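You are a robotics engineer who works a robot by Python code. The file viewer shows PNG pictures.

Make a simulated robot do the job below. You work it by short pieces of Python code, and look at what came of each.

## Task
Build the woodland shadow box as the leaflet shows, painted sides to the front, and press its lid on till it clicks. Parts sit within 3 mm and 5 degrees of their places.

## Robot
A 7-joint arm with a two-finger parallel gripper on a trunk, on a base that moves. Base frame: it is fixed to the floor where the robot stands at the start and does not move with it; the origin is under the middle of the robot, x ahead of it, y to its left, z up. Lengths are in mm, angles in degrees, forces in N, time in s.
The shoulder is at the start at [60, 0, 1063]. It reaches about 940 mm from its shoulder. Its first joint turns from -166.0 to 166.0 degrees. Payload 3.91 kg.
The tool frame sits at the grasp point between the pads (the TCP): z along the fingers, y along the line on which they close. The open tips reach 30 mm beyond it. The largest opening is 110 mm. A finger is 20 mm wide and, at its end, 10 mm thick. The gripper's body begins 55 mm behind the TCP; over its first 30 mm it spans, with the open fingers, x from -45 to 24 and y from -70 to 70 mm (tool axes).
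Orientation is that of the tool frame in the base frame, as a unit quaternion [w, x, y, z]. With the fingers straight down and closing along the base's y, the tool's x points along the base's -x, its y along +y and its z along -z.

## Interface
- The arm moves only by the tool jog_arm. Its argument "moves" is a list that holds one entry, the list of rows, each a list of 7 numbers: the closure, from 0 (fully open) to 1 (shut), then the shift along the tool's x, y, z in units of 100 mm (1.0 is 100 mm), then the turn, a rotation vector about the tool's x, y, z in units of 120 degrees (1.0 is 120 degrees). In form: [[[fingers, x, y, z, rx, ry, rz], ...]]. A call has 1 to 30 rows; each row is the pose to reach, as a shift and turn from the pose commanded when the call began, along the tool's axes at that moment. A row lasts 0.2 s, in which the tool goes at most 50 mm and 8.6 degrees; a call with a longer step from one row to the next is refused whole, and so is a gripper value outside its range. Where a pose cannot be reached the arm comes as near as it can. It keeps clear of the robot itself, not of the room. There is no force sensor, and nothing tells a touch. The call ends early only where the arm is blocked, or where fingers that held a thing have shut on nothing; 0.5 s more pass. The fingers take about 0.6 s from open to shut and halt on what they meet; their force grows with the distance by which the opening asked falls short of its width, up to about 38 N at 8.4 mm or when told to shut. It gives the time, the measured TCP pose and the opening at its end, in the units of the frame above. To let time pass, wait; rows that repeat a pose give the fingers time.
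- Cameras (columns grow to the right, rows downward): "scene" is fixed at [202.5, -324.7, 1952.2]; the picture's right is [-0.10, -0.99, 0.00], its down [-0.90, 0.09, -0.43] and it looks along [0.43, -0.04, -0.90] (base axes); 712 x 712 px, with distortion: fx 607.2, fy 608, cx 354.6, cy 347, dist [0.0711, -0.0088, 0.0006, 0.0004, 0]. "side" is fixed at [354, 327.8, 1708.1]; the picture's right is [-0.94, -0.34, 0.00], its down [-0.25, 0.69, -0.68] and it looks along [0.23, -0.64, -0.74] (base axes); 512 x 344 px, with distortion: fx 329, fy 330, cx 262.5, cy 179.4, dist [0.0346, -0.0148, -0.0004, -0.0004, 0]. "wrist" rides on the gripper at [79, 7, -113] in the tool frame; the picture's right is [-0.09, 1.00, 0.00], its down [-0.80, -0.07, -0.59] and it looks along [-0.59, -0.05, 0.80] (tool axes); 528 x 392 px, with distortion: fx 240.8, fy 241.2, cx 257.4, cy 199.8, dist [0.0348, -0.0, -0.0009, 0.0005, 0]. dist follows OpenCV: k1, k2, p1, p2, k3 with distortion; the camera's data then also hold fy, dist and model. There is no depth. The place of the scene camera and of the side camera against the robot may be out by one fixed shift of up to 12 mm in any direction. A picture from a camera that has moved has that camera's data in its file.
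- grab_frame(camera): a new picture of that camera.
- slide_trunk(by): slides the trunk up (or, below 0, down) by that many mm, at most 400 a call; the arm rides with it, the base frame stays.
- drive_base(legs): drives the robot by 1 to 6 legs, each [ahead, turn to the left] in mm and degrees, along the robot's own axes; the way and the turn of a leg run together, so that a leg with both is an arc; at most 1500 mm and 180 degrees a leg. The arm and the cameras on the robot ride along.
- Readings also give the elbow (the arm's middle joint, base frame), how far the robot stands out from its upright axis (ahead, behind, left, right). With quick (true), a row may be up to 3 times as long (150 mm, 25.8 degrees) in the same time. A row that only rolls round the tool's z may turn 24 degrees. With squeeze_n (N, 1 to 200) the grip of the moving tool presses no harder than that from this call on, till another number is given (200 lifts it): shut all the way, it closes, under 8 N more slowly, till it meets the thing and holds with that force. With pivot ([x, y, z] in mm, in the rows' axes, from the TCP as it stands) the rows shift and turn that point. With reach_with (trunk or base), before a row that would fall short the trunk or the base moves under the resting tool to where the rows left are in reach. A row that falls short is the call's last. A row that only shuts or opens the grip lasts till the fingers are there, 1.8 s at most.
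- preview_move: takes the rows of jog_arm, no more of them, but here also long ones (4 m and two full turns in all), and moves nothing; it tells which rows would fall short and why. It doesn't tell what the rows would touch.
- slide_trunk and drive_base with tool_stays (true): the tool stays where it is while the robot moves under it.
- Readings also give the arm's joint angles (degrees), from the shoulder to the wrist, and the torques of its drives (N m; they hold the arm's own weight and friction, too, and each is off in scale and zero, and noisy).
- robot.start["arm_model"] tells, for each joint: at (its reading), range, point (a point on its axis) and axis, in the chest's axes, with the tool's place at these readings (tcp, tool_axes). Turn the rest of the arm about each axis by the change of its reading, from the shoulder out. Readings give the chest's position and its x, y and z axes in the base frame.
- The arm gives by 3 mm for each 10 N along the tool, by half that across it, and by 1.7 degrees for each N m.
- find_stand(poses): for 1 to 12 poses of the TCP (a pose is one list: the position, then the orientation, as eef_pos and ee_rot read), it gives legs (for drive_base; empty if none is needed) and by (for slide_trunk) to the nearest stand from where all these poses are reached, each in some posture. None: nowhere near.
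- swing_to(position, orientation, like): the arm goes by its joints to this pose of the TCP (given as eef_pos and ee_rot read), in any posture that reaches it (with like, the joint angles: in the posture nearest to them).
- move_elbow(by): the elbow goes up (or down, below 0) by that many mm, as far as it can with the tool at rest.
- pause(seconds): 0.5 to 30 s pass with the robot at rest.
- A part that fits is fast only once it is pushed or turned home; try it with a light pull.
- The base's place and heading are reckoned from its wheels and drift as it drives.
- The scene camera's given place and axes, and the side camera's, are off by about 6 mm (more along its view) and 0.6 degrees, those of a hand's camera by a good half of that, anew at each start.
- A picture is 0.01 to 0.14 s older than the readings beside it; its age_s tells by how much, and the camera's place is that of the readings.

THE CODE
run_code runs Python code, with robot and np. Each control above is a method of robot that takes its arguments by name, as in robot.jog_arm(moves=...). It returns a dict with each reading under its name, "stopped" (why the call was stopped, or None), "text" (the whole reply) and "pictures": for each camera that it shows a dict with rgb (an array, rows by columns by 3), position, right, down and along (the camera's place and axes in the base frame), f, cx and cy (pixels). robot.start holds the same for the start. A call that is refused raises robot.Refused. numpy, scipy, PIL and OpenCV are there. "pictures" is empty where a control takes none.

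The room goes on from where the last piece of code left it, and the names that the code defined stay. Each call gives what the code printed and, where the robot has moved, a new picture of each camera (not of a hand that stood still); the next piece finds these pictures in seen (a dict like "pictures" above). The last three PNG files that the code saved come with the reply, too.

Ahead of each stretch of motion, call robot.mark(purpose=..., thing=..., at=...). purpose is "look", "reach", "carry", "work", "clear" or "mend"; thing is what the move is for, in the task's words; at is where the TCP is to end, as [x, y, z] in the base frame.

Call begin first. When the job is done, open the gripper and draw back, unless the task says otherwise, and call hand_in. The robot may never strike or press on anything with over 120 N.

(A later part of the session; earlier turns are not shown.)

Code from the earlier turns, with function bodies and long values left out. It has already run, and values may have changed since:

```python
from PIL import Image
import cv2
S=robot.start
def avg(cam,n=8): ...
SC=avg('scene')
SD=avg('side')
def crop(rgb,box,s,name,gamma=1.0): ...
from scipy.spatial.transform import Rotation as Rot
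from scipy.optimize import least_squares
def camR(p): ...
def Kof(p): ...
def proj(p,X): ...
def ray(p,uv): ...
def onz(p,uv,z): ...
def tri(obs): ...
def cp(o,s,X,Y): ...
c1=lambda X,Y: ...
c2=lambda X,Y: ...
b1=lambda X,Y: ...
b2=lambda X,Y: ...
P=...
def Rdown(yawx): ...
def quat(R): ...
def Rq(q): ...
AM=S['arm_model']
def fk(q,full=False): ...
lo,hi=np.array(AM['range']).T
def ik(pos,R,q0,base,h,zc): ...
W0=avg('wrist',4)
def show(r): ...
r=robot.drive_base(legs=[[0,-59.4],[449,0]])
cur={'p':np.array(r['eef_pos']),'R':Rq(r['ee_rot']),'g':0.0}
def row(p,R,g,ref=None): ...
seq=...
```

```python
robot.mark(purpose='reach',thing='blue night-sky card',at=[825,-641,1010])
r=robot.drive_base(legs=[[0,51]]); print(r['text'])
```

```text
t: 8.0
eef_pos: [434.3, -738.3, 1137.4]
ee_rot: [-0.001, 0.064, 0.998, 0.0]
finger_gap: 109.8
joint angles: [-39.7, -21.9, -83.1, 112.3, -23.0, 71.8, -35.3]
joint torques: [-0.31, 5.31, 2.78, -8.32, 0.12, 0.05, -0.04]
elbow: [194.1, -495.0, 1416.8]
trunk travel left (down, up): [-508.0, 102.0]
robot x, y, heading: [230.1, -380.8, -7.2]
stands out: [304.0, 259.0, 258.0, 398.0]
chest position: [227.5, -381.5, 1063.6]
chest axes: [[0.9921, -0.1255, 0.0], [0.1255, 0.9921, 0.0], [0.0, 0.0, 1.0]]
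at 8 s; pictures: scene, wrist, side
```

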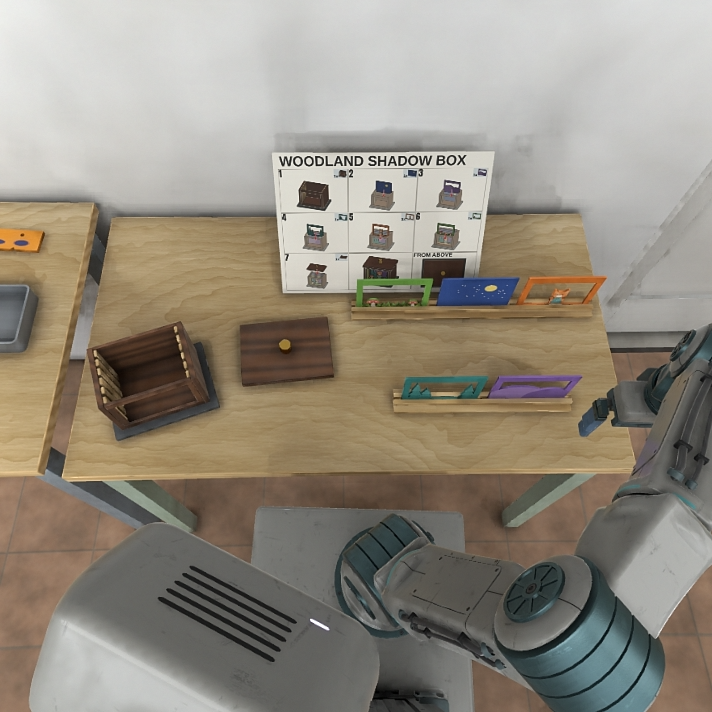

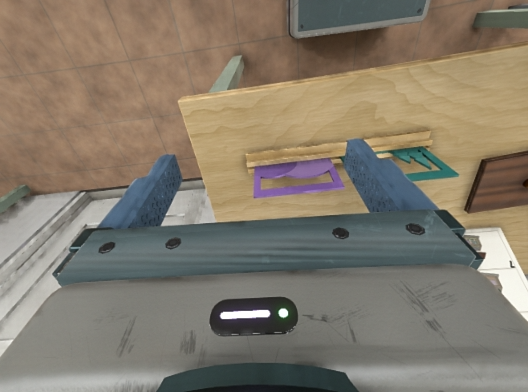

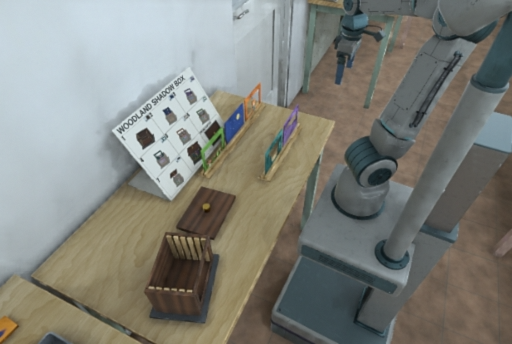

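```python
from scipy.spatial.transform import Slerp
from scipy.interpolate import BSpline
cur={'p':np.array(r['eef_pos']),'R':Rq(r['ee_rot']),'g':0.0}
last=r
V={}
def snap(name,fixed=True):
    d={'w':avg('wrist',4),'cmd':dict(cur),'p':np.array(last['eef_pos']),'R':Rq(last['ee_rot']),'gap':last['finger_gap'],'q':last['joint angles'],'tq':last['joint torques']}
    if fixed: d['sc']=avg('scene',2); d['sd']=avg('side',2)
    V[name]=d; return d
def G(gap): return float(np.clip(1-gap/110,0,1))
def path(ctrl,R1=None,g1=None,step=40,n=None,rspan=(0,1),gspan=(0,1),ease=True):
    # smooth B-spline through control polygon, from the commanded pose
    C=np.array([cur['p']]+[np.array(c,float) for c in ctrl]); k=min(2,len(C)-1)
    t=np.r_[[0]*k,np.linspace(0,1,len(C)-k+1),[1]*k]; X=BSpline(t,C,k)(np.linspace(0,1,1000))
    s=np.r_[0,np.cumsum(np.linalg.norm(np.diff(X,axis=0),axis=1))]; L=s[-1]
    R1=cur['R'] if R1 is None else R1; g1=cur['g'] if g1 is None else g1
    ang=np.degrees(Rot.from_matrix(cur['R'].T@R1).magnitude())
    if n is None: n=int(max(np.ceil(L/step),np.ceil(ang/7.5/(rspan[1]-rspan[0])),1))+(2 if ease and L>step else 0)
    w=np.ones(n)
    if ease and n>=4: w[0]=w[-1]=1/3; w[1]=w[-2]=2/3
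    u=np.cumsum(w)/w.sum(); sl=Slerp([0,1],Rot.from_matrix([cur['R'],R1])); out=[]
    for a in u:
        p=np.array([np.interp(a*L,s,X[:,i]) for i in range(3)]) if L>1e-6 else C[-1]
        ar=np.clip((a-rspan[0])/(rspan[1]-rspan[0]),0,1); ag=np.clip((a-gspan[0])/(gspan[1]-gspan[0]),0,1)
        out.append((p,sl(ar).as_matrix(),cur['g']+(g1-cur['g'])*ag))
    return out
LOG=[]
def run(poses,**kw):
    global cur,last
    r=robot.jog_arm(moves=[[row(*x) for x in poses]],**kw); last=r
    cur={'p':np.array(poses[-1][0],float),'R':poses[-1][1],'g':poses[-1][2]}
    dp=np.array(r['eef_pos'])-cur['p']; dr=Rot.from_matrix(Rq(r['ee_rot'])@cur['R'].T).as_rotvec(degrees=True)
    LOG.append((dict(cur),dp,dr,r['joint angles'],r['joint torques']))
    print('t',r['t'],'stopped',r['stopped'],'pos',r['eef_pos'],'meas-cmd',dp,dr,'gap',r['finger_gap'],'\n  q',r['joint angles'],'tq',r['joint torques'],'chest',r['chest position'])
    if r['stopped']: print(r['text'])
    return r
def prev(poses): print(robot.preview_move(moves=[[row(*x) for x in poses]])['text'])
snap('v0')
ps=path([(815,-645,1100),(825,-641,1005)],Rdown(-95),G(30),rspan=(0,0.9),gspan=(0,0.7))
prev(ps); print(len(ps))
robot.mark(purpose='reach',thing='blue night-sky card',at=[825,-641,1005])
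r=run(ps); d=snap('b_hover')
crop(d['w']['rgb'],(130,0,400,260),4,'a.png')
```

```text
every row is in reach
16
t 11.7 stopped None pos [828.0, -640.8, 1005.5] meas-cmd [3.  0.2 0.5] [ 0.08 -0.08 -0.27] gap 29.9 
  q [-125.8, -59.0, -108.8, 78.2, -55.4, 80.5, -76.2] tq [-0.3, 19.21, 5.6, -5.25, 0.11, -0.03, 0.0] chest [227.4, -381.6, 1063.6]
at 12 s; pictures: scene, wrist, side, a.png
```

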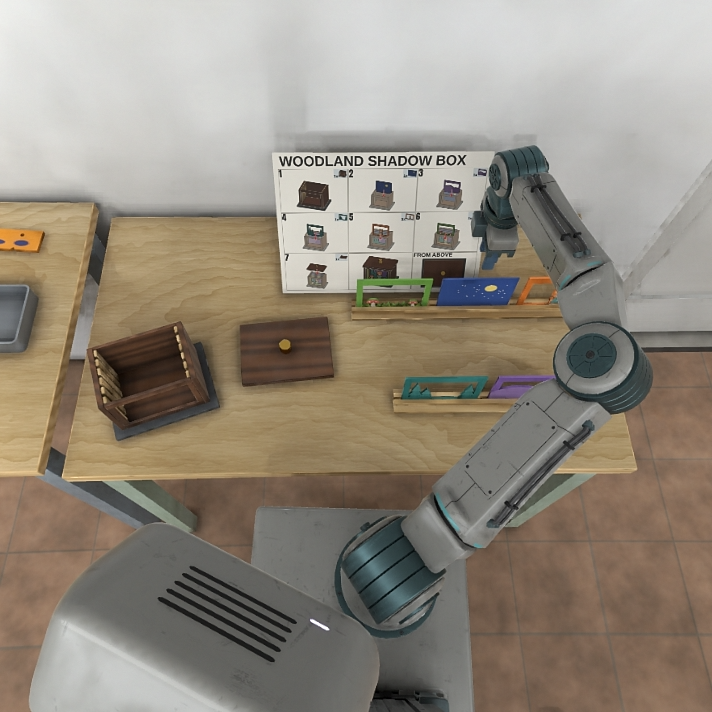

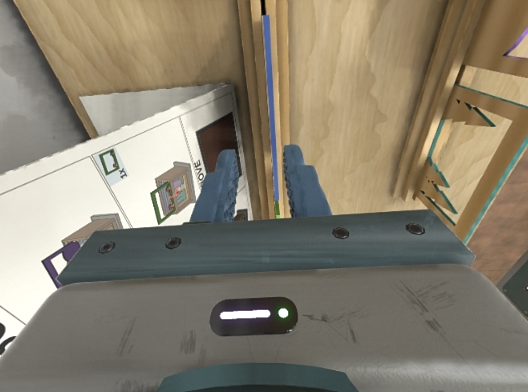

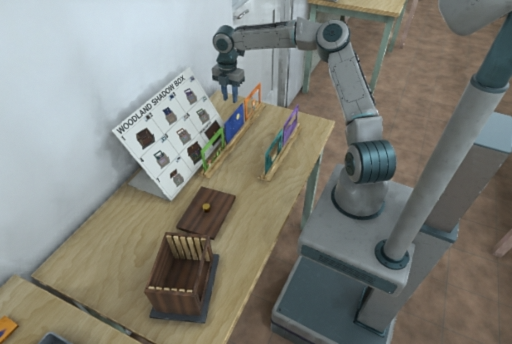

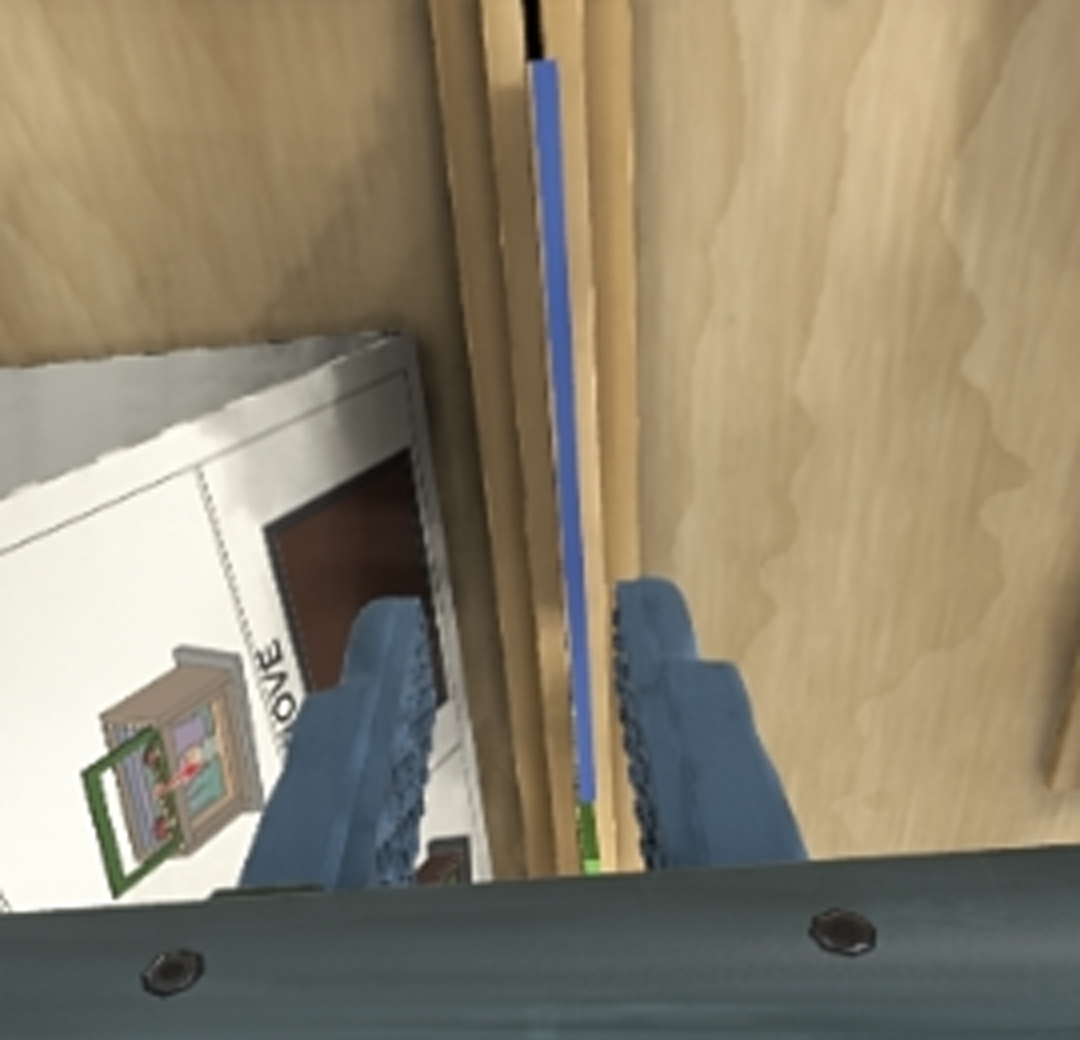

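```python
def view(p,box,s,name,pts=(),lines=(),gamma=1.0,grid=10):
    a=np.asarray(p['rgb']).astype(np.float32)[box[1]:box[3],box[0]:box[2]]
    a=cv2.resize(a,None,fx=s,fy=s,interpolation=cv2.INTER_CUBIC)
    a=np.ascontiguousarray((255*(np.clip(a,0,255)/255)**gamma).astype(np.uint8))
    T=lambda uv:(((np.array(uv)-box[:2]+.5)*s-.5)*16).round().astype(int)
    if grid:
        for u in range(-(-box[0]//grid)*grid,box[2],grid):
            X=int((u-box[0]+.5)*s); cv2.line(a,(X,0),(X,6),(255,255,0),1); cv2.putText(a,str(u),(X-10,17),0,0.33,(255,255,0),1)
        for v in range(-(-box[1]//grid)*grid,box[3],grid):
            Y=int((v-box[1]+.5)*s); cv2.line(a,(0,Y),(6,Y),(255,255,0),1); cv2.putText(a,str(v),(8,Y+3),0,0.33,(255,255,0),1)
    for X in pts: cv2.circle(a,tuple(map(int,T(proj(p,X)[0]))),48,(255,0,0),1,cv2.LINE_AA,4)
    for L in lines:
        A,B=np.array(L[0],float),np.array(L[1],float); col=L[2] if len(L)>2 else (255,0,0)
        uv=proj(p,A+np.linspace(0,1,12)[:,None]*(B-A)); cv2.polylines(a,[T(uv).astype(np.int32)],False,col,1,cv2.LINE_AA,4)
    if name: Image.fromarray(a).save(name)
    return a
for k,d in V.items():
    w=d['w']; print(k,d['R'].T@(w['position']-d['p']), (camR(w)@d['R']).round(4).tolist(), d['cmd']['R'].T@(w['position']-d['cmd']['p']))
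d=V['v0']; tips=lambda d:[d['p']+d['R']@np.array([x,s*(d['gap']/2),30]) for x in(10,-10) for s in (1,-1)]
T3={k:tri([(SC,a),(SD,b)])[0] for k,(a,b) in P.items()}
view(d['w'],(150,85,380,215),6,'a.png',pts=tips(d)+[T3[k] for k in('pL','pR','tL','tR')]+[[452.6,-885,803.6]])
view(d['w'],(340,110,528,230),7,'b.png',pts=tips(d)+[T3[k] for k in('pL','pR','tL','tR','lidFR','lidBR','knob')])
d=V['b_hover']
a=view(d['w'],(215,0,305,220),5,None,pts=tips(d)+[T3[k] for k in('bL','bR','gR')])
b=view(d['sc'],(455,215,545,290),7,None,pts=tips(d)); c=view(d['sd'],(205,65,268,122),10,None,pts=tips(d))
o=np.zeros((1100,450+630,3),np.uint8); o[:,:450]=a; o[:525,450:]=b; o[530:,450:]=c; Image.fromarray(o).save('c.png')
```

```text
v0 [  77.2     7.41 -112.15] [[-0.0875, 0.9962, 0.0015], [-0.7984, -0.0692, -0.5981], [-0.5957, -0.0535, 0.8014]] [  77.2     7.41 -112.15]
b_hover [  79.72    6.94 -113.63] [[-0.0868, 0.9962, -0.0011], [-0.8016, -0.0705, -0.5937], [-0.5915, -0.0506, 0.8047]] [  79.39    4.5  -114.  ]
at 12 s; pictures: a.png, b.png, c.png
```

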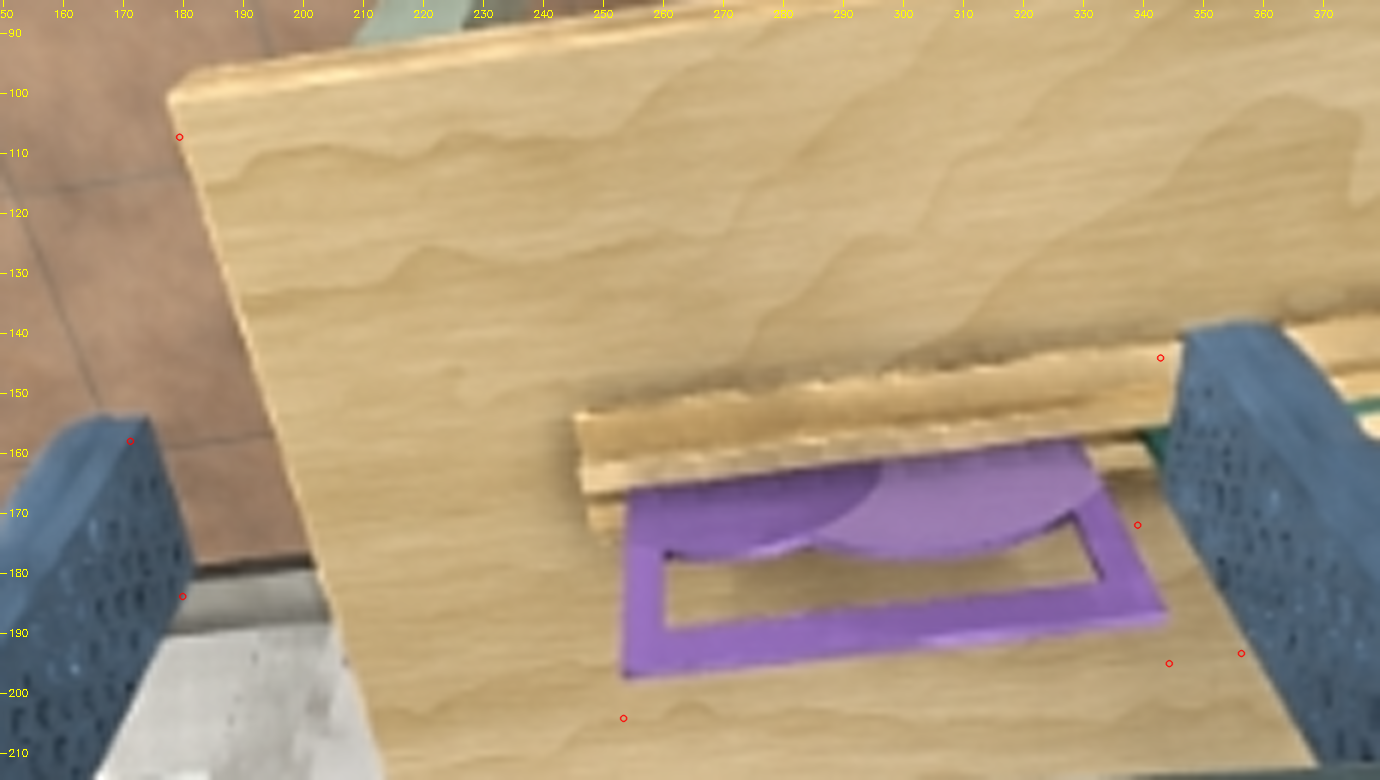

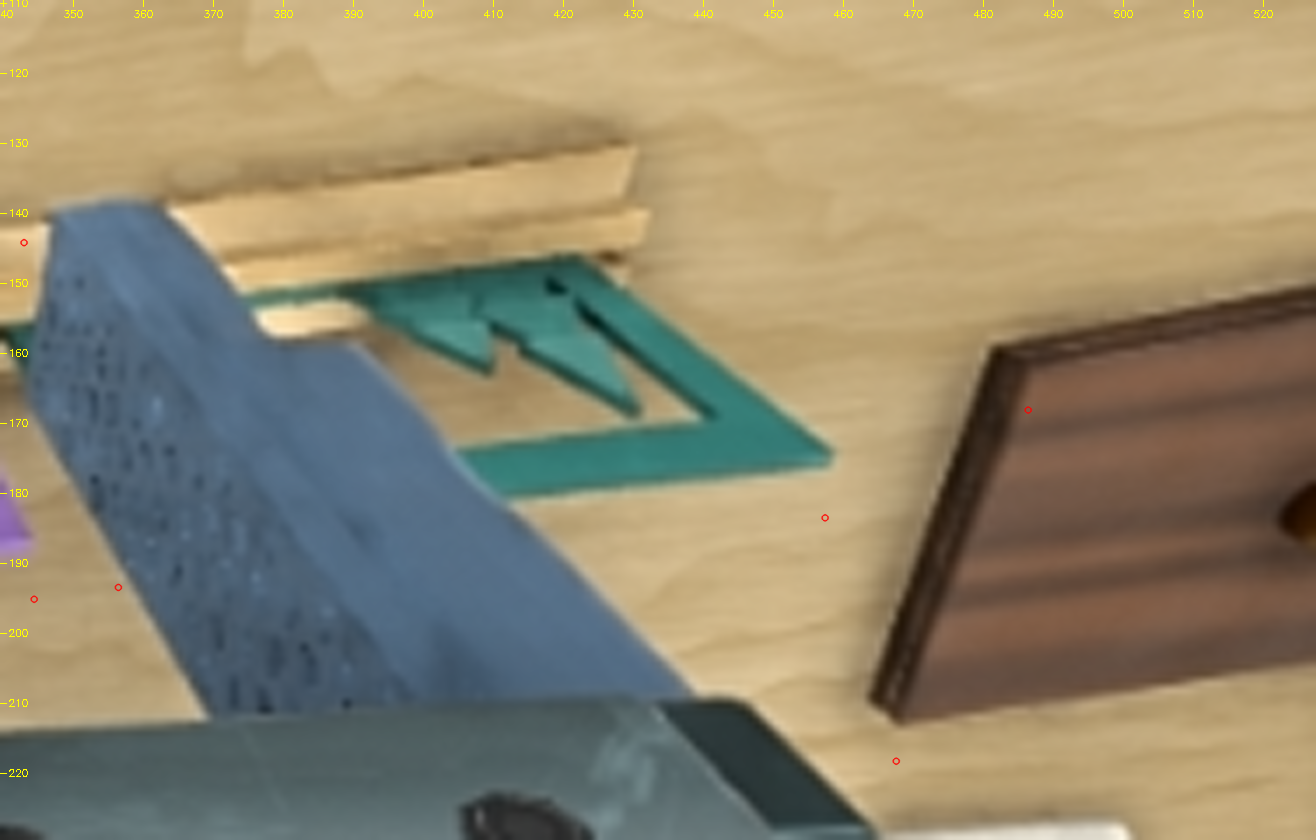

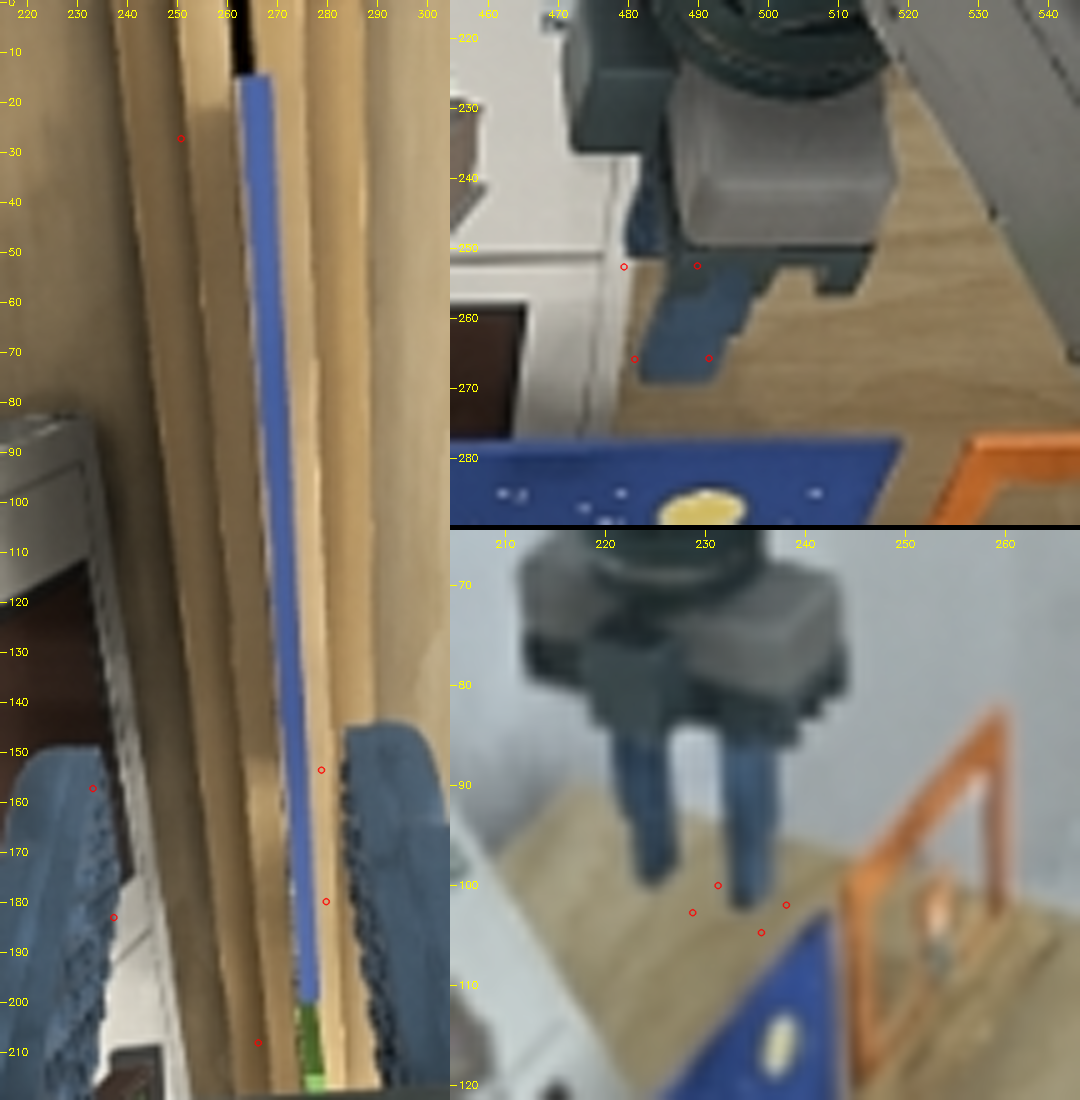

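```python
Rt0=np.array(AM['tool_axes']).T; U,_,Vt=np.linalg.svd(Rt0); Rt0=U@Vt
p0=np.array(AM['tcp'])+np.array(S['chest position'])
RCT=camR(W0)@Rt0; TCT=Rt0.T@(W0['position']-p0); print(RCT.round(4).tolist(),TCT)
def tcp_from_cam(w):
    R=camR(w).T@RCT; return w['position']-R@TCT,R
pa,Ra=tcp_from_cam(V['v0']['w']); pb,Rb=tcp_from_cam(V['b_hover']['w'])
ca,cb=V['v0']['cmd'],V['b_hover']['cmd']
pp=pa+Ra@ca['R'].T@(cb['p']-ca['p']); RR=Ra@ca['R'].T@cb['R']
print(pa,pb,pp,Rot.from_matrix(Rb@RR.T).as_rotvec(degrees=True),Rot.from_matrix(Rb@Rdown(-95).T).as_rotvec(degrees=True))
g=robot.grab_frame(camera='wrist'); print(g['text'])
```

```text
[[-0.0873, 0.9962, 0.0], [-0.8011, -0.0702, -0.5944], [-0.5921, -0.0519, 0.8042]] [  78.77    6.73 -112.92]
[ 436.41 -738.11 1137.  ] [ 827.51 -641.8  1006.14] [ 827.69 -641.18 1006.03] [ 0.18  0.23 -0.23] [ 0.04 -0.01 -0.24]
taken
at 12 s; pictures: none, as the robot has not moved
```

```python
d=V['b_hover']
view(d['w'],(380,0,528,240),5,'a.png')
view(SC,(385,365,590,420),7,'b.png')
view(SC,(345,268,615,325),5.5,'c.png')
```

```text
at 12 s; pictures: a.png, b.png, c.png
```

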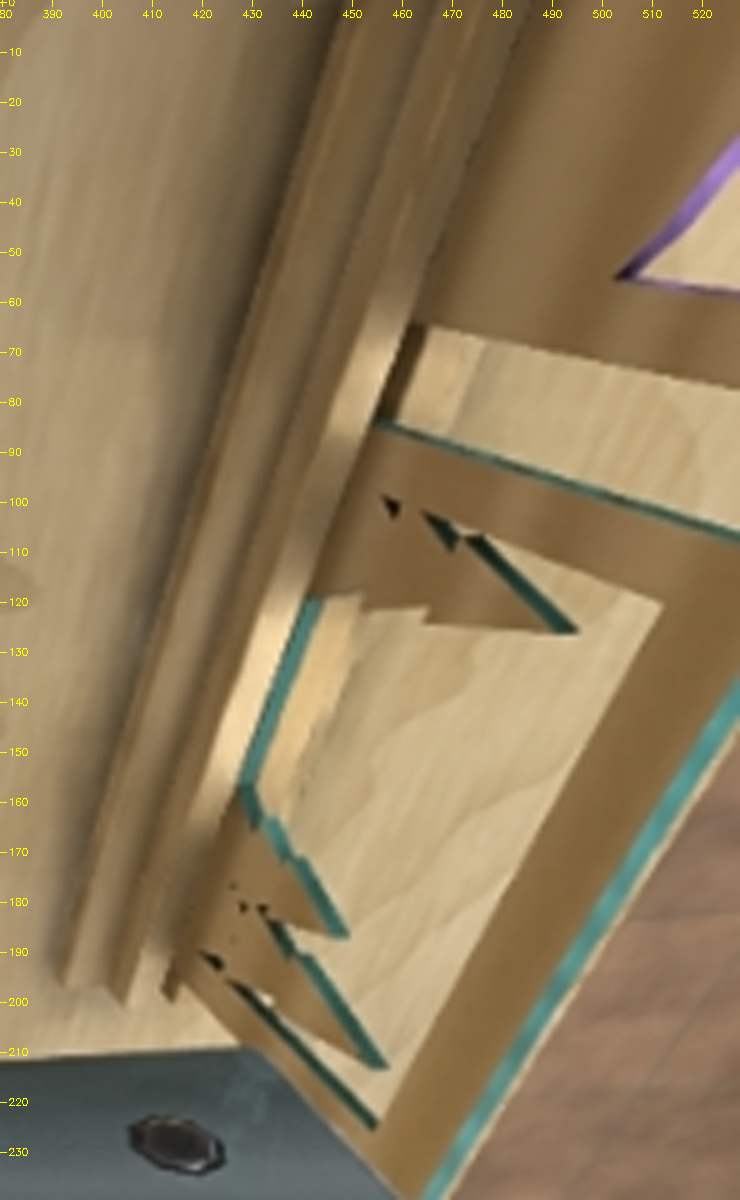

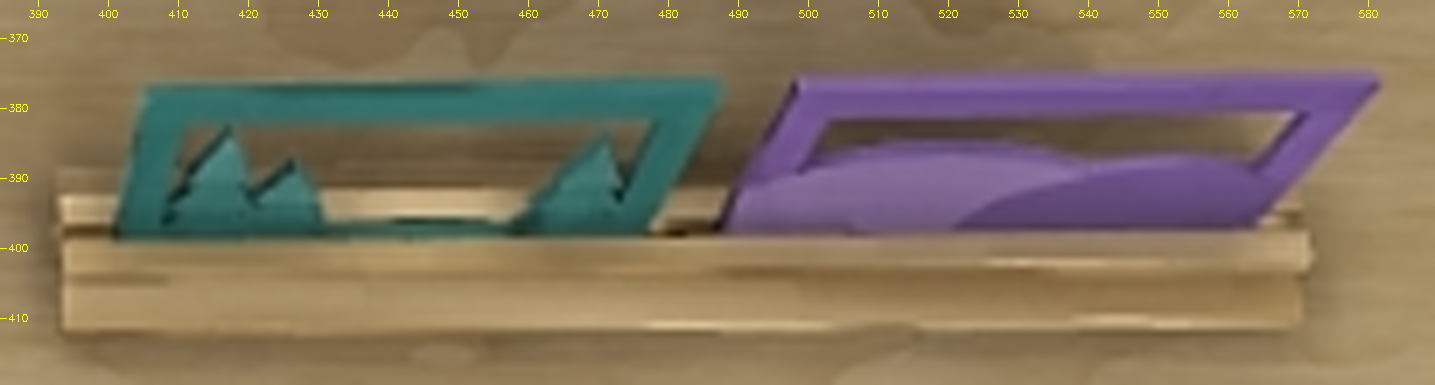

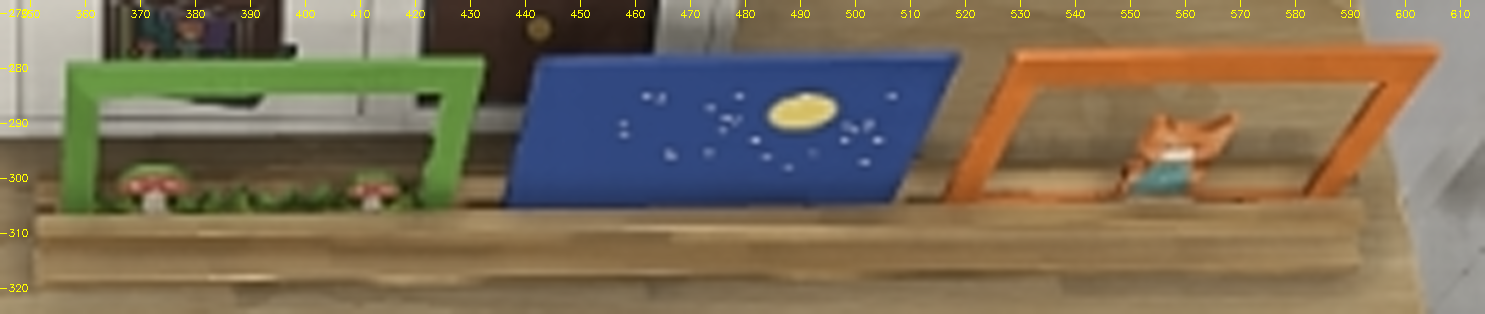

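```python
sb=lambda X,Y:cp((385,365),7,X,Y); scc=lambda X,Y:cp((345,268),5.5,X,Y)
va=lambda X,Y:cp((150,85),6,X,Y); vb=lambda X,Y:cp((340,110),7,X,Y); ha=lambda X,Y:cp((380,0),5,X,Y); hc=lambda X,Y:cp((215,0),5,X,Y)
OBS=[]  # (point, view, uv, sigma)
for k,(a,b) in P.items():
    if k[0] in 'gotp' or k in('bL','bR'): OBS.append((k,'SD',b,0.8))
    else: OBS+= [(k,'SC',a,0.6),(k,'SD',b,0.7)]
for k,uv in dict(tL=sb(145,86),tR=sb(724,77),pL=sb(794,77),pR=sb(1383,74),gL=scc(66,60),gR=scc(486,57),bL=scc(538,55),bR=scc(962,52),oL=scc(1014,48),oR=scc(1440,43),tip1=sb(229,122),tip2=sb(291,157),tip3=sb(606,133),rk=sb(62,333)).items(): OBS.append((k,'SC',uv,0.5))
OBS+=[('pR','v0',va(623,679),.5),('pL','v0',va(1164,622),.5),('tL','v0',vb(830,465),.5),('lidFR','v0',vb(1012,364),.8),('lidBR','v0',vb(900,722),.6),('tip1','v0',vb(640,419),.6),('tip2','v0',vb(491,378),.6),('rk','v0',vb(630,140),1.0),
('tc','v0',va(167,97),.7),('tc','SC',np.array([636.5,467.5]),1),('tc','SD',np.array([334.5,121.5]),1),
('tip1','b_hover',ha(378,1069),.7),('tip2','b_hover',ha(340,938),.7),('tip3','b_hover',ha(570,634),.7),('bR','b_hover',hc(239,76),.5),('bL','b_hover',hc(299,1003),.5)]
# fingertip corners in the tool frame (x, side) seen in the wrist picture
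FT=[(10,-1,109.8,va(149,416)),(10,1,109.8,va(1183,328)),(-10,-1,109.8,va(197,568)),(-10,1,109.8,va(1165,480)),(10,-1,29.9,hc(100,746)),(10,1,29.9,hc(346,724))]
def wcam(d,he,dp=np.zeros(6)):
    w=d['w']; p,R=tcp_from_cam(w); p=p+dp[:3]; R=Rot.from_rotvec(dp[3:],degrees=True).as_matrix()@R
    C=RCT@Rot.from_rotvec(he[3:],degrees=True).as_matrix().T@R.T
    o=dict(w); o.update(position=p+R@(TCT+he[:3]),right=C[0],down=C[1],along=C[2],tp=p,tR=R); return o
def fcam(p,e,c):
    Rc=Rot.from_euler('z',c[3],degrees=True).as_matrix(); o0=np.array([227,-381,0.])
    C=camR(p)@Rot.from_rotvec(e[3:],degrees=True).as_matrix().T@Rc.T
    o=dict(p); o.update(position=Rc@(p['position']+e[:3]-o0)+o0+c[:3],right=C[0],down=C[1],along=C[2]); return o
def BA(OBS,extra=None):
    names=sorted({o[0] for o in OBS}); wv=sorted({o[1] for o in OBS}-{'SC','SD'})
    c0={'SC':SC,'SD':SD,**{v:V[v]['w'] for v in wv}}
    X0=np.array([tri([(c0[o[1]],o[2]) for o in OBS if o[0]==n])[0] for n in names])
    def un(x):
        cams={'SC':fcam(SC,x[0:6],x[12:16]),'SD':fcam(SD,x[6:12],x[12:16])}
        for i,v in enumerate(wv): cams[v]=wcam(V[v],x[16:22],x[25+6*i:31+6*i])
        return cams,dict(zip(names,x[25+6*len(wv):].reshape(-1,3)))
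    sig=np.r_[[5]*3,[.5]*3,[5]*3,[.5]*3,9,9,6,.8,[2.5]*3,[.3]*3,.7,1,.7,([.5]*3+[.1]*3)*len(wv)]
    def f(x):
        cams,X=un(x); res=[x[:len(sig)]/sig]
        for v,c in cams.items():
            oo=[o for o in OBS if o[1]==v]
            res.append(((proj(c,[X[o[0]] for o in oo])-[o[2] for o in oo])/np.array([o[3] for o in oo])[:,None]).ravel())
        c=cams[wv[0]]
        res.append(((proj(c,[c['tp']+c['tR']@[a+np.sign(a)*x[22],s*(g/2+x[23]),30+x[24]] for a,s,g,uv in FT])-[t[3] for t in FT])/.7).ravel())
        if extra: res.append(extra(X))
        return np.concatenate(res)
    s=least_squares(f,np.r_[np.zeros(len(sig)),X0.ravel()],loss='soft_l1',f_scale=1.5); cams,X=un(s.x)
    return s,cams,X
s,cams,X=BA(OBS)
print(s.cost,len(s.fun)-len(s.x)); print('sc',s.x[:6],'sd',s.x[6:12],'common',s.x[12:16],'he',s.x[16:22],'fing',s.x[22:25],s.x[25:37])
for k,v in X.items(): print(k,v)
for c in 'bptog':
    a,b=X[c+'L'],X[c+'R']; print(c,(a+b)/2,np.linalg.norm(a-b).round(1),np.degrees(np.arctan2(*(b-a)[1::-1])).round(2))
HE=s.x[16:22]
```

```text
10.572270431762451 58
sc [ 2.09 -1.54 -2.74 -0.14  0.08  0.14] sd [-2.06  0.85  1.03  0.08  0.26 -0.38] common [ 0.1  -2.16 -2.3   0.12] he [-3.81 -1.5  -2.7   0.08 -0.14  0.28] fing [-0.5   0.95  0.14] [ 0.06 -0.    0.09  0.01  0.   -0.05 -0.06  0.01 -0.08 -0.02  0.02  0.05]
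bL [ 825.76 -567.23  923.46]
bR [ 812.35 -716.36  924.29]
baseFL [594.87  84.63 813.32]
baseFR [ 643.72 -106.74  811.27]
boxBL [728.14 104.72 939.7 ]
boxBR [771.6  -59.75 938.02]
boxFL [608.26  72.57 943.49]
boxFR [651.88 -88.27 939.28]
gL [ 839.93 -398.32  924.54]
gR [ 827.32 -548.53  923.17]
knob [ 753.5  -243.38  838.2 ]
lidBL [ 816.85 -150.33  817.81]
lidBR [ 819.33 -334.27  816.83]
lidFL [ 683.91 -152.9   815.36]
lidFR [ 688.11 -336.9   811.34]
oL [ 810.43 -735.18  926.15]
oR [ 798.   -884.93  924.35]
pL [ 610.01 -634.53  922.41]
pR [ 594.75 -783.16  925.83]
rk [ 598.59 -447.93  805.32]
tL [ 622.92 -465.58  924.9 ]
tR [ 610.99 -615.88  923.49]
tc [ 447.12 -889.71  799.66]
tip1 [ 620.9  -489.96  898.4 ]
tip2 [ 619.25 -509.82  872.59]
tip3 [ 611.28 -590.82  890.35]
b [ 819.06 -641.79  923.87] 149.7 -95.14
p [ 602.38 -708.84  924.12] 149.5 -95.86
t [ 616.95 -540.73  924.2 ] 150.8 -94.54
o [ 804.21 -810.06  925.25] 150.3 -94.75
g [ 833.62 -473.42  923.86] 150.7 -94.8
at 12 s; pictures: none, as the robot has not moved
```

```python
cur={'p':(pp+pb)/2,'R':Rot.from_matrix([RR,Rb,Rb]).mean().as_matrix(),'g':cur['g']}
tgt=np.array([817.0,-641.6,940])
robot.mark(purpose='reach',thing='blue night-sky card',at=tgt.tolist())
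r=run(path([tgt+[0,0,45],tgt],Rdown(-95),G(22),n=5)); d=snap('b_down',False)
def err(d):
    p,R=tcp_from_cam(d['w']); print('cam-tcp',p,'-cmd',p-d['cmd']['p'],Rot.from_matrix(R@d['cmd']['R'].T).as_rotvec(degrees=True))
err(d)
def TL(c,*x): return c['tp']+c['tR']@np.array(x,float)
c=wcam(d,HE)
view(c,(200,0,330,220),5,'a.png',lines=[(TL(c,75,y,16),TL(c,-75,y,16)) for y in(-2,2)])
```

```text
t 13.3 stopped None pos [817.6, -641.4, 937.8] meas-cmd [ 0.6  0.2 -2.2] [-0.01 -0.16  0.38] gap 23.1 
  q [-124.7, -62.1, -112.7, 84.5, -58.5, 72.9, -73.9] tq [-0.69, 18.74, 5.8, -4.73, 0.07, 0.0, 0.01] chest [227.5, -381.5, 1063.5]
cam-tcp [ 816.31 -640.21  939.4 ] -cmd [-0.69  1.39 -0.6 ] [0.17 0.05 0.33]
at 13 s; pictures: scene, wrist, side, a.png
```

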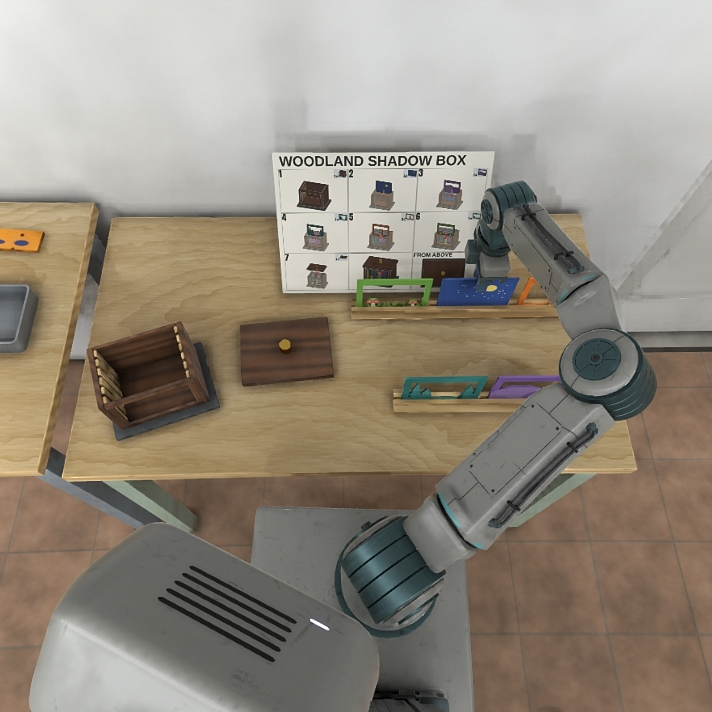

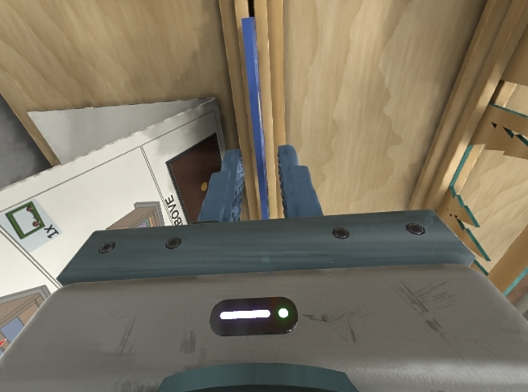

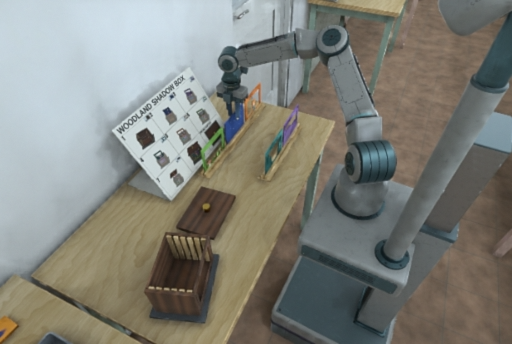

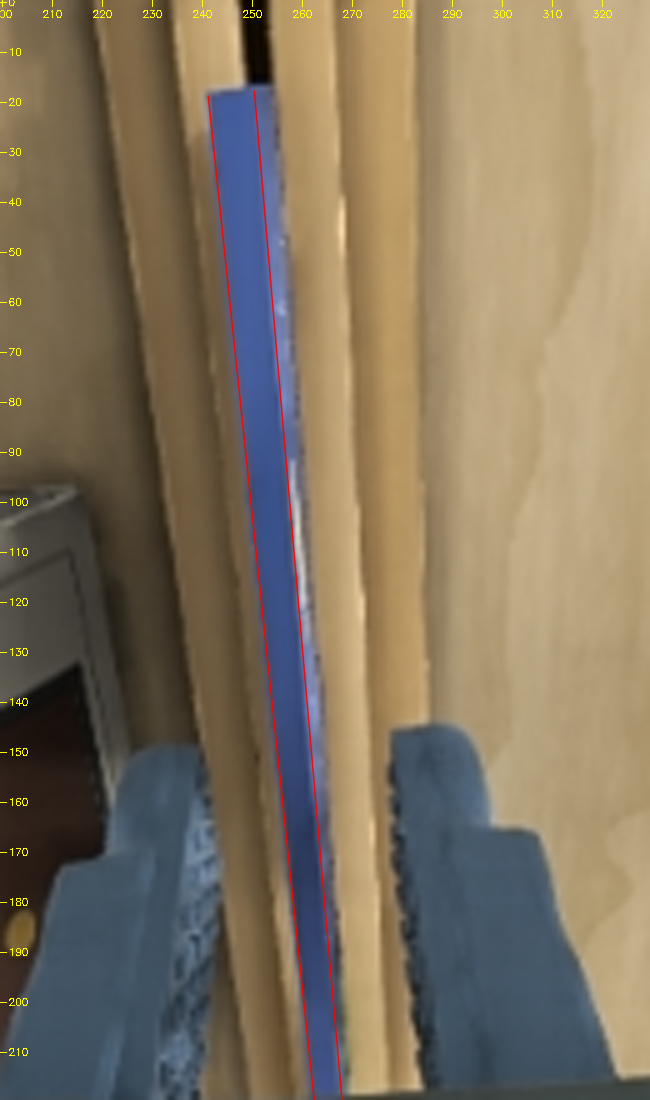

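```python
r=run([(cur['p'],cur['R'],1.0)]); d=snap('b_grip',False); err(d)
if 0.3<r['finger_gap']<6:
    p=cur['p']
    robot.mark(purpose='carry',thing='blue night-sky card',at=[725,17,950])
    ps=path([p+[0,0,40],p+[0,0,100],(775,-620,1110),(740,-120,1110)],Rdown(-79),step=45,rspan=(0.3,1))
    r=run(ps); d=snap('b_way'); err(d)
    view(d['w'],(130,0,400,220),5,'a.png')
```

```text
t 13.8 stopped None pos [817.7, -641.6, 938.1] meas-cmd [ 0.7  0.  -1.9] [-0.01 -0.16  0.38] gap 2.9 
  q [-124.7, -62.0, -112.7, 84.5, -58.4, 72.9, -73.9] tq [-0.23, 18.53, 5.38, -4.54, 0.01, 0.02, -0.06] chest [227.5, -381.6, 1063.5]
cam-tcp [ 816.34 -640.4   939.81] -cmd [-0.66  1.2  -0.19] [0.18 0.04 0.34]
t 17.7 stopped None pos [740.8, -161.7, 1106.7] meas-cmd [  0.8 -41.7  -3.3] [ 0.02 -0.16 -1.51] gap 2.9 
  q [-163.8, -52.4, -90.2, 91.5, -52.5, 88.9, -31.9] tq [-0.37, 15.55, 5.7, -5.96, 0.21, 0.1, -0.08] chest [228.8, -380.6, 1063.7]
cam-tcp [ 742.12 -161.89 1107.8 ] -cmd [  2.12 -41.89  -2.2 ] [-0.04 -0.17 -1.53]
at 18 s; pictures: scene, wrist, side, a.png
```

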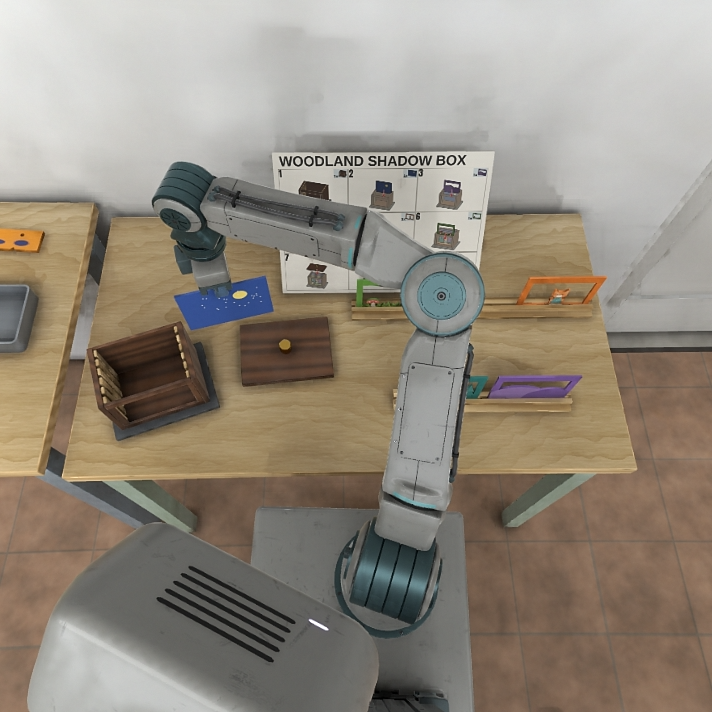

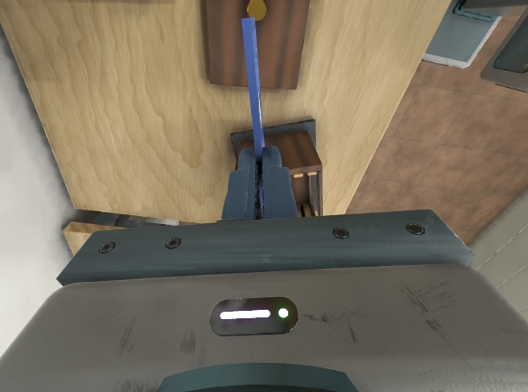

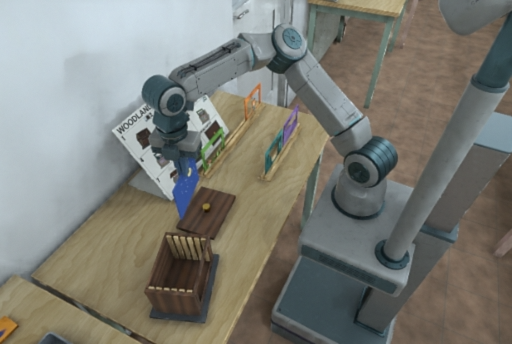

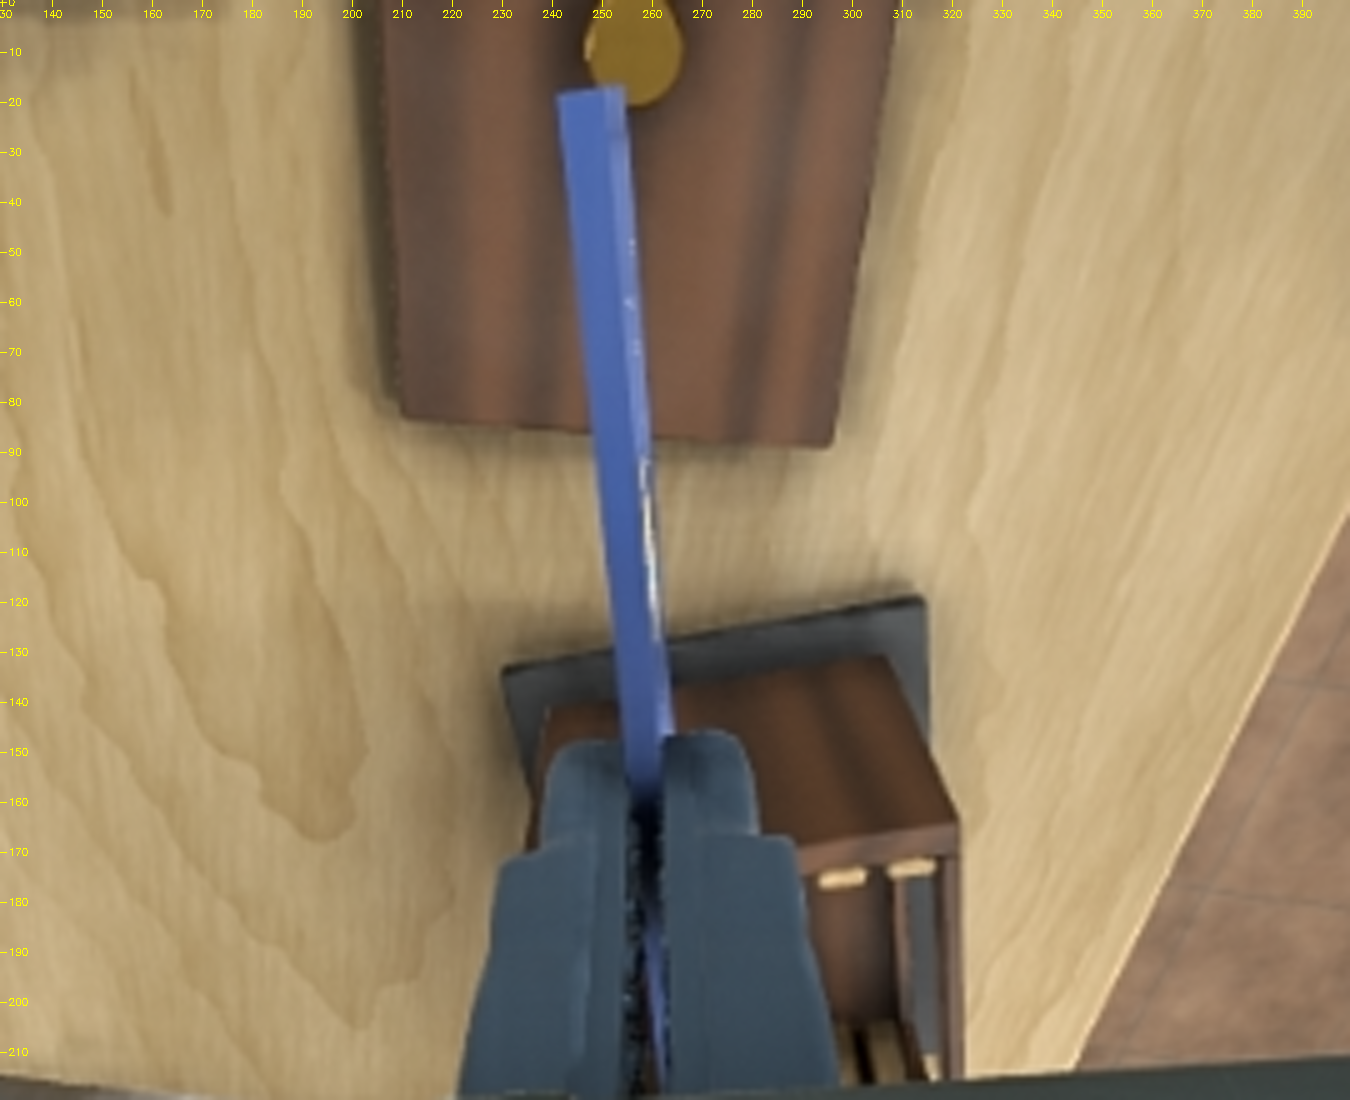

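```python
print(r['text'])
pc,Rc=tcp_from_cam(d['w']); print([ (x[0].round(1)) for x in ps[-5:]])
cur_old=dict(cur)
cur={'p':(pc+np.array(r['eef_pos']))/2,'R':Rc,'g':1.0}
prev(path([(725,17,1100)],Rdown(-75)))
base=(227.5,-381.5)
for q0 in (r['joint angles'],):
    q=np.array(q0)
    for xy,yaw,z in (((725,17),15,1100),((725,17),15,945),((655,-2),15,1100),((655,-2),15,945),((602,-708),-5,940),((804,-810),-5,940)):
        q,e=ik([*xy,z],Rdown(yaw-90),q,base,-7.2,1063.5); print(xy,z,q.round(),round(e,1),fk(q,1)[2][3].round())
```

```text
t: 17.7
eef_pos: [740.8, -161.7, 1106.7]
ee_rot: [-0.001, 0.763, -0.646, 0.001]
finger_gap: 2.9
joint angles: [-163.8, -52.4, -90.2, 91.5, -52.5, 88.9, -31.9]
joint torques: [-0.37, 15.55, 5.7, -5.96, 0.21, 0.1, -0.08]
elbow: [576.2, -472.6, 1296.5]
out of reach, approached as far as the arm can: row 16 (row 16: joint 1 at its end (1 is at the shoulder); short by 27.0 mm and 1.0 degrees)
joints allow a turn about the tool's z of: [200.0, -140.0]
trunk travel left (down, up): [-508.0, 102.0]
robot x, y, heading: [230.0, -380.8, -7.2]
stands out: [541.0, 259.0, 331.0, 258.0]
chest position: [228.8, -380.6, 1063.7]
chest axes: [[0.9921, -0.1257, -0.0003], [0.1257, 0.9921, -0.0003], [0.0003, 0.0003, 1.0]]
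[array([ 749.6, -251.7, 1109.3]), array([ 746.3, -207.8, 1109.7]), array([ 743.1, -163.9, 1109.9]), array([ 741. , -134.6, 1110. ]), array([ 740., -120., 1110.])]
would fall short: row 1, 2, 3, 4, 5, 6, 7 (row 1: joint 1 at its end (1 is at the shoulder); short by 12.0 mm and 0.0 degrees; another posture of the arm reaches the last pose; with reach_with the robot looks for a place from which the rows are in reach)
(725, 17) 1100 [-164.  -48.  -90.  102.  -50.   60.  -29.] 112.0 [340. -41. 256.]
(725, 17) 945 [-164.  -75.  -90.  110.  -79.   61.  -18.] 121.9 [423. -65.  97.]
(655, -2) 1100 [-164.  -40.  -90.  107.  -42.   61.  -27.] 83.5 [303. -30. 293.]
(655, -2) 945 [-164.  -71.  -90.  118.  -75.   61.  -11.] 102.5 [415. -62. 127.]
(602, -708) 940 [-86. -71. -91. 115. -73.  81. -72.] 0.0 [  73. -361.  125.]
(804, -810) 940 [-120.  -78.  -97.   59.  -76.   90.  -94.] 0.0 [ 277. -306.   74.]
at 18 s; pictures: scene, wrist, side
```

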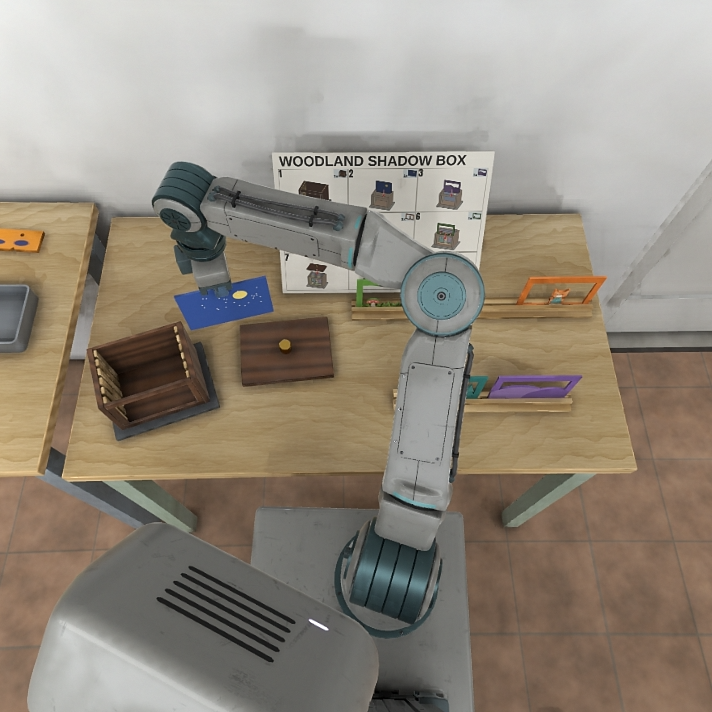

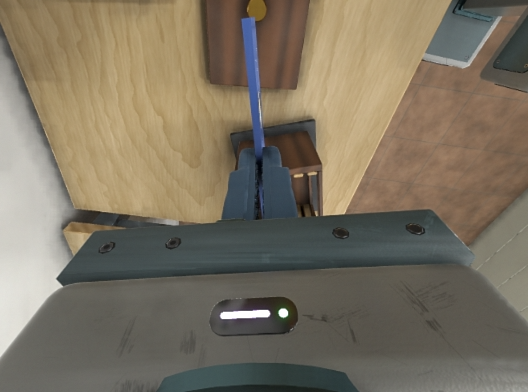

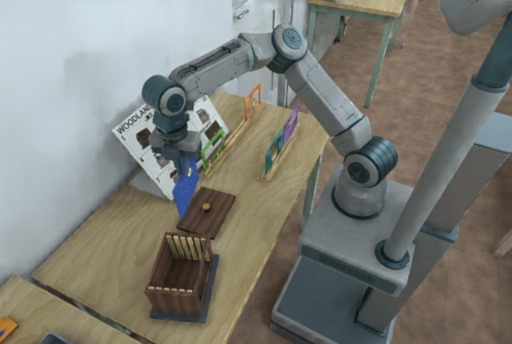

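```python
Rb_=Rot.from_euler('z',-7.2,degrees=True).as_matrix(); ch=np.array([227.5,-381.5,1063.6])
def fkw(q):
    p,R,pts=fk(q,1); return Rb_@p+ch,Rb_@R,[Rb_@x+ch for x in pts]
qa=np.array(r['joint angles'])
goal=np.array([725,12,1140])
for j3 in (-90,-70,-50,-30,-10,10,30):
    q0=np.array([-50+j3*0.5,40,j3,60,-j3*0.6,85,-20.])
    def f(q):
        a,b,_=fkw(q); return np.r_[a-goal,200*Rot.from_matrix(b@Rdown(-75).T).as_rotvec(),q[2]-j3]
    s_=least_squares(f,q0,bounds=(lo,hi)); qb=s_.x
    dev=[];low=[];tilt=[];xm=[]
    for t in np.linspace(0,1,21):
        p,R,pts=fkw(qa+(qb-qa)*t); u=(goal-cur['p']);u/=np.linalg.norm(u); v=p-cur['p']; dev.append(np.linalg.norm(v-u*np.clip(v@u,0,180)))
        C=np.array([p+R@[x,0,136] for x in(-75,75)]); low.append(C[:,2].min()); xm.append(C[:,0].max()); tilt.append(np.degrees(np.arccos(-R[2,2]/np.linalg.norm(R[:,2]))))
    print(j3,qb.round(),round(s_.cost,2),'dev',round(max(dev)),'low',round(min(low)),'xmax',round(max(xm)),'tilt',round(max(tilt)),'elbow',pts[3].round(), 'mid',fkw((qa+qb)/2)[0].round())
```

```text
-90 [-84.  60. -90.  65.  62. 102. -96.] 0.0 dev 266 low 971 xmax 752 tilt 7 elbow [ 397.  -76. 1253.] mid [ 623. -178. 1348.]
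-70 [-82.  49. -70.  65.  45.  93. -88.] 0.0 dev 264 low 971 xmax 752 tilt 12 elbow [ 399. -113. 1303.] mid [ 633. -167. 1353.]
-50 [-76.  41. -50.  65.  30.  86. -81.] 0.0 dev 274 low 971 xmax 754 tilt 17 elbow [ 413. -150. 1334.] mid [ 637. -161. 1367.]
-30 [-66.  36. -30.  65.  17.  83. -73.] 0.0 dev 290 low 971 xmax 757 tilt 22 elbow [ 432. -183. 1351.] mid [ 633. -157. 1384.]
-10 [-55.  34. -10.  65.   6.  82. -66.] 0.0 dev 309 low 971 xmax 762 tilt 27 elbow [ 454. -212. 1358.] mid [ 624. -152. 1403.]
10 [-44.  34.  10.  65.  -6.  82. -59.] 0.0 dev 329 low 971 xmax 766 tilt 33 elbow [ 478. -238. 1358.] mid [ 611. -142. 1419.]
30 [-33.  36.  30.  65. -17.  83. -52.] 0.0 dev 347 low 971 xmax 769 tilt 38 elbow [ 504. -262. 1351.] mid [ 594. -126. 1431.]
at 18 s; pictures: none, as the robot has not moved
```

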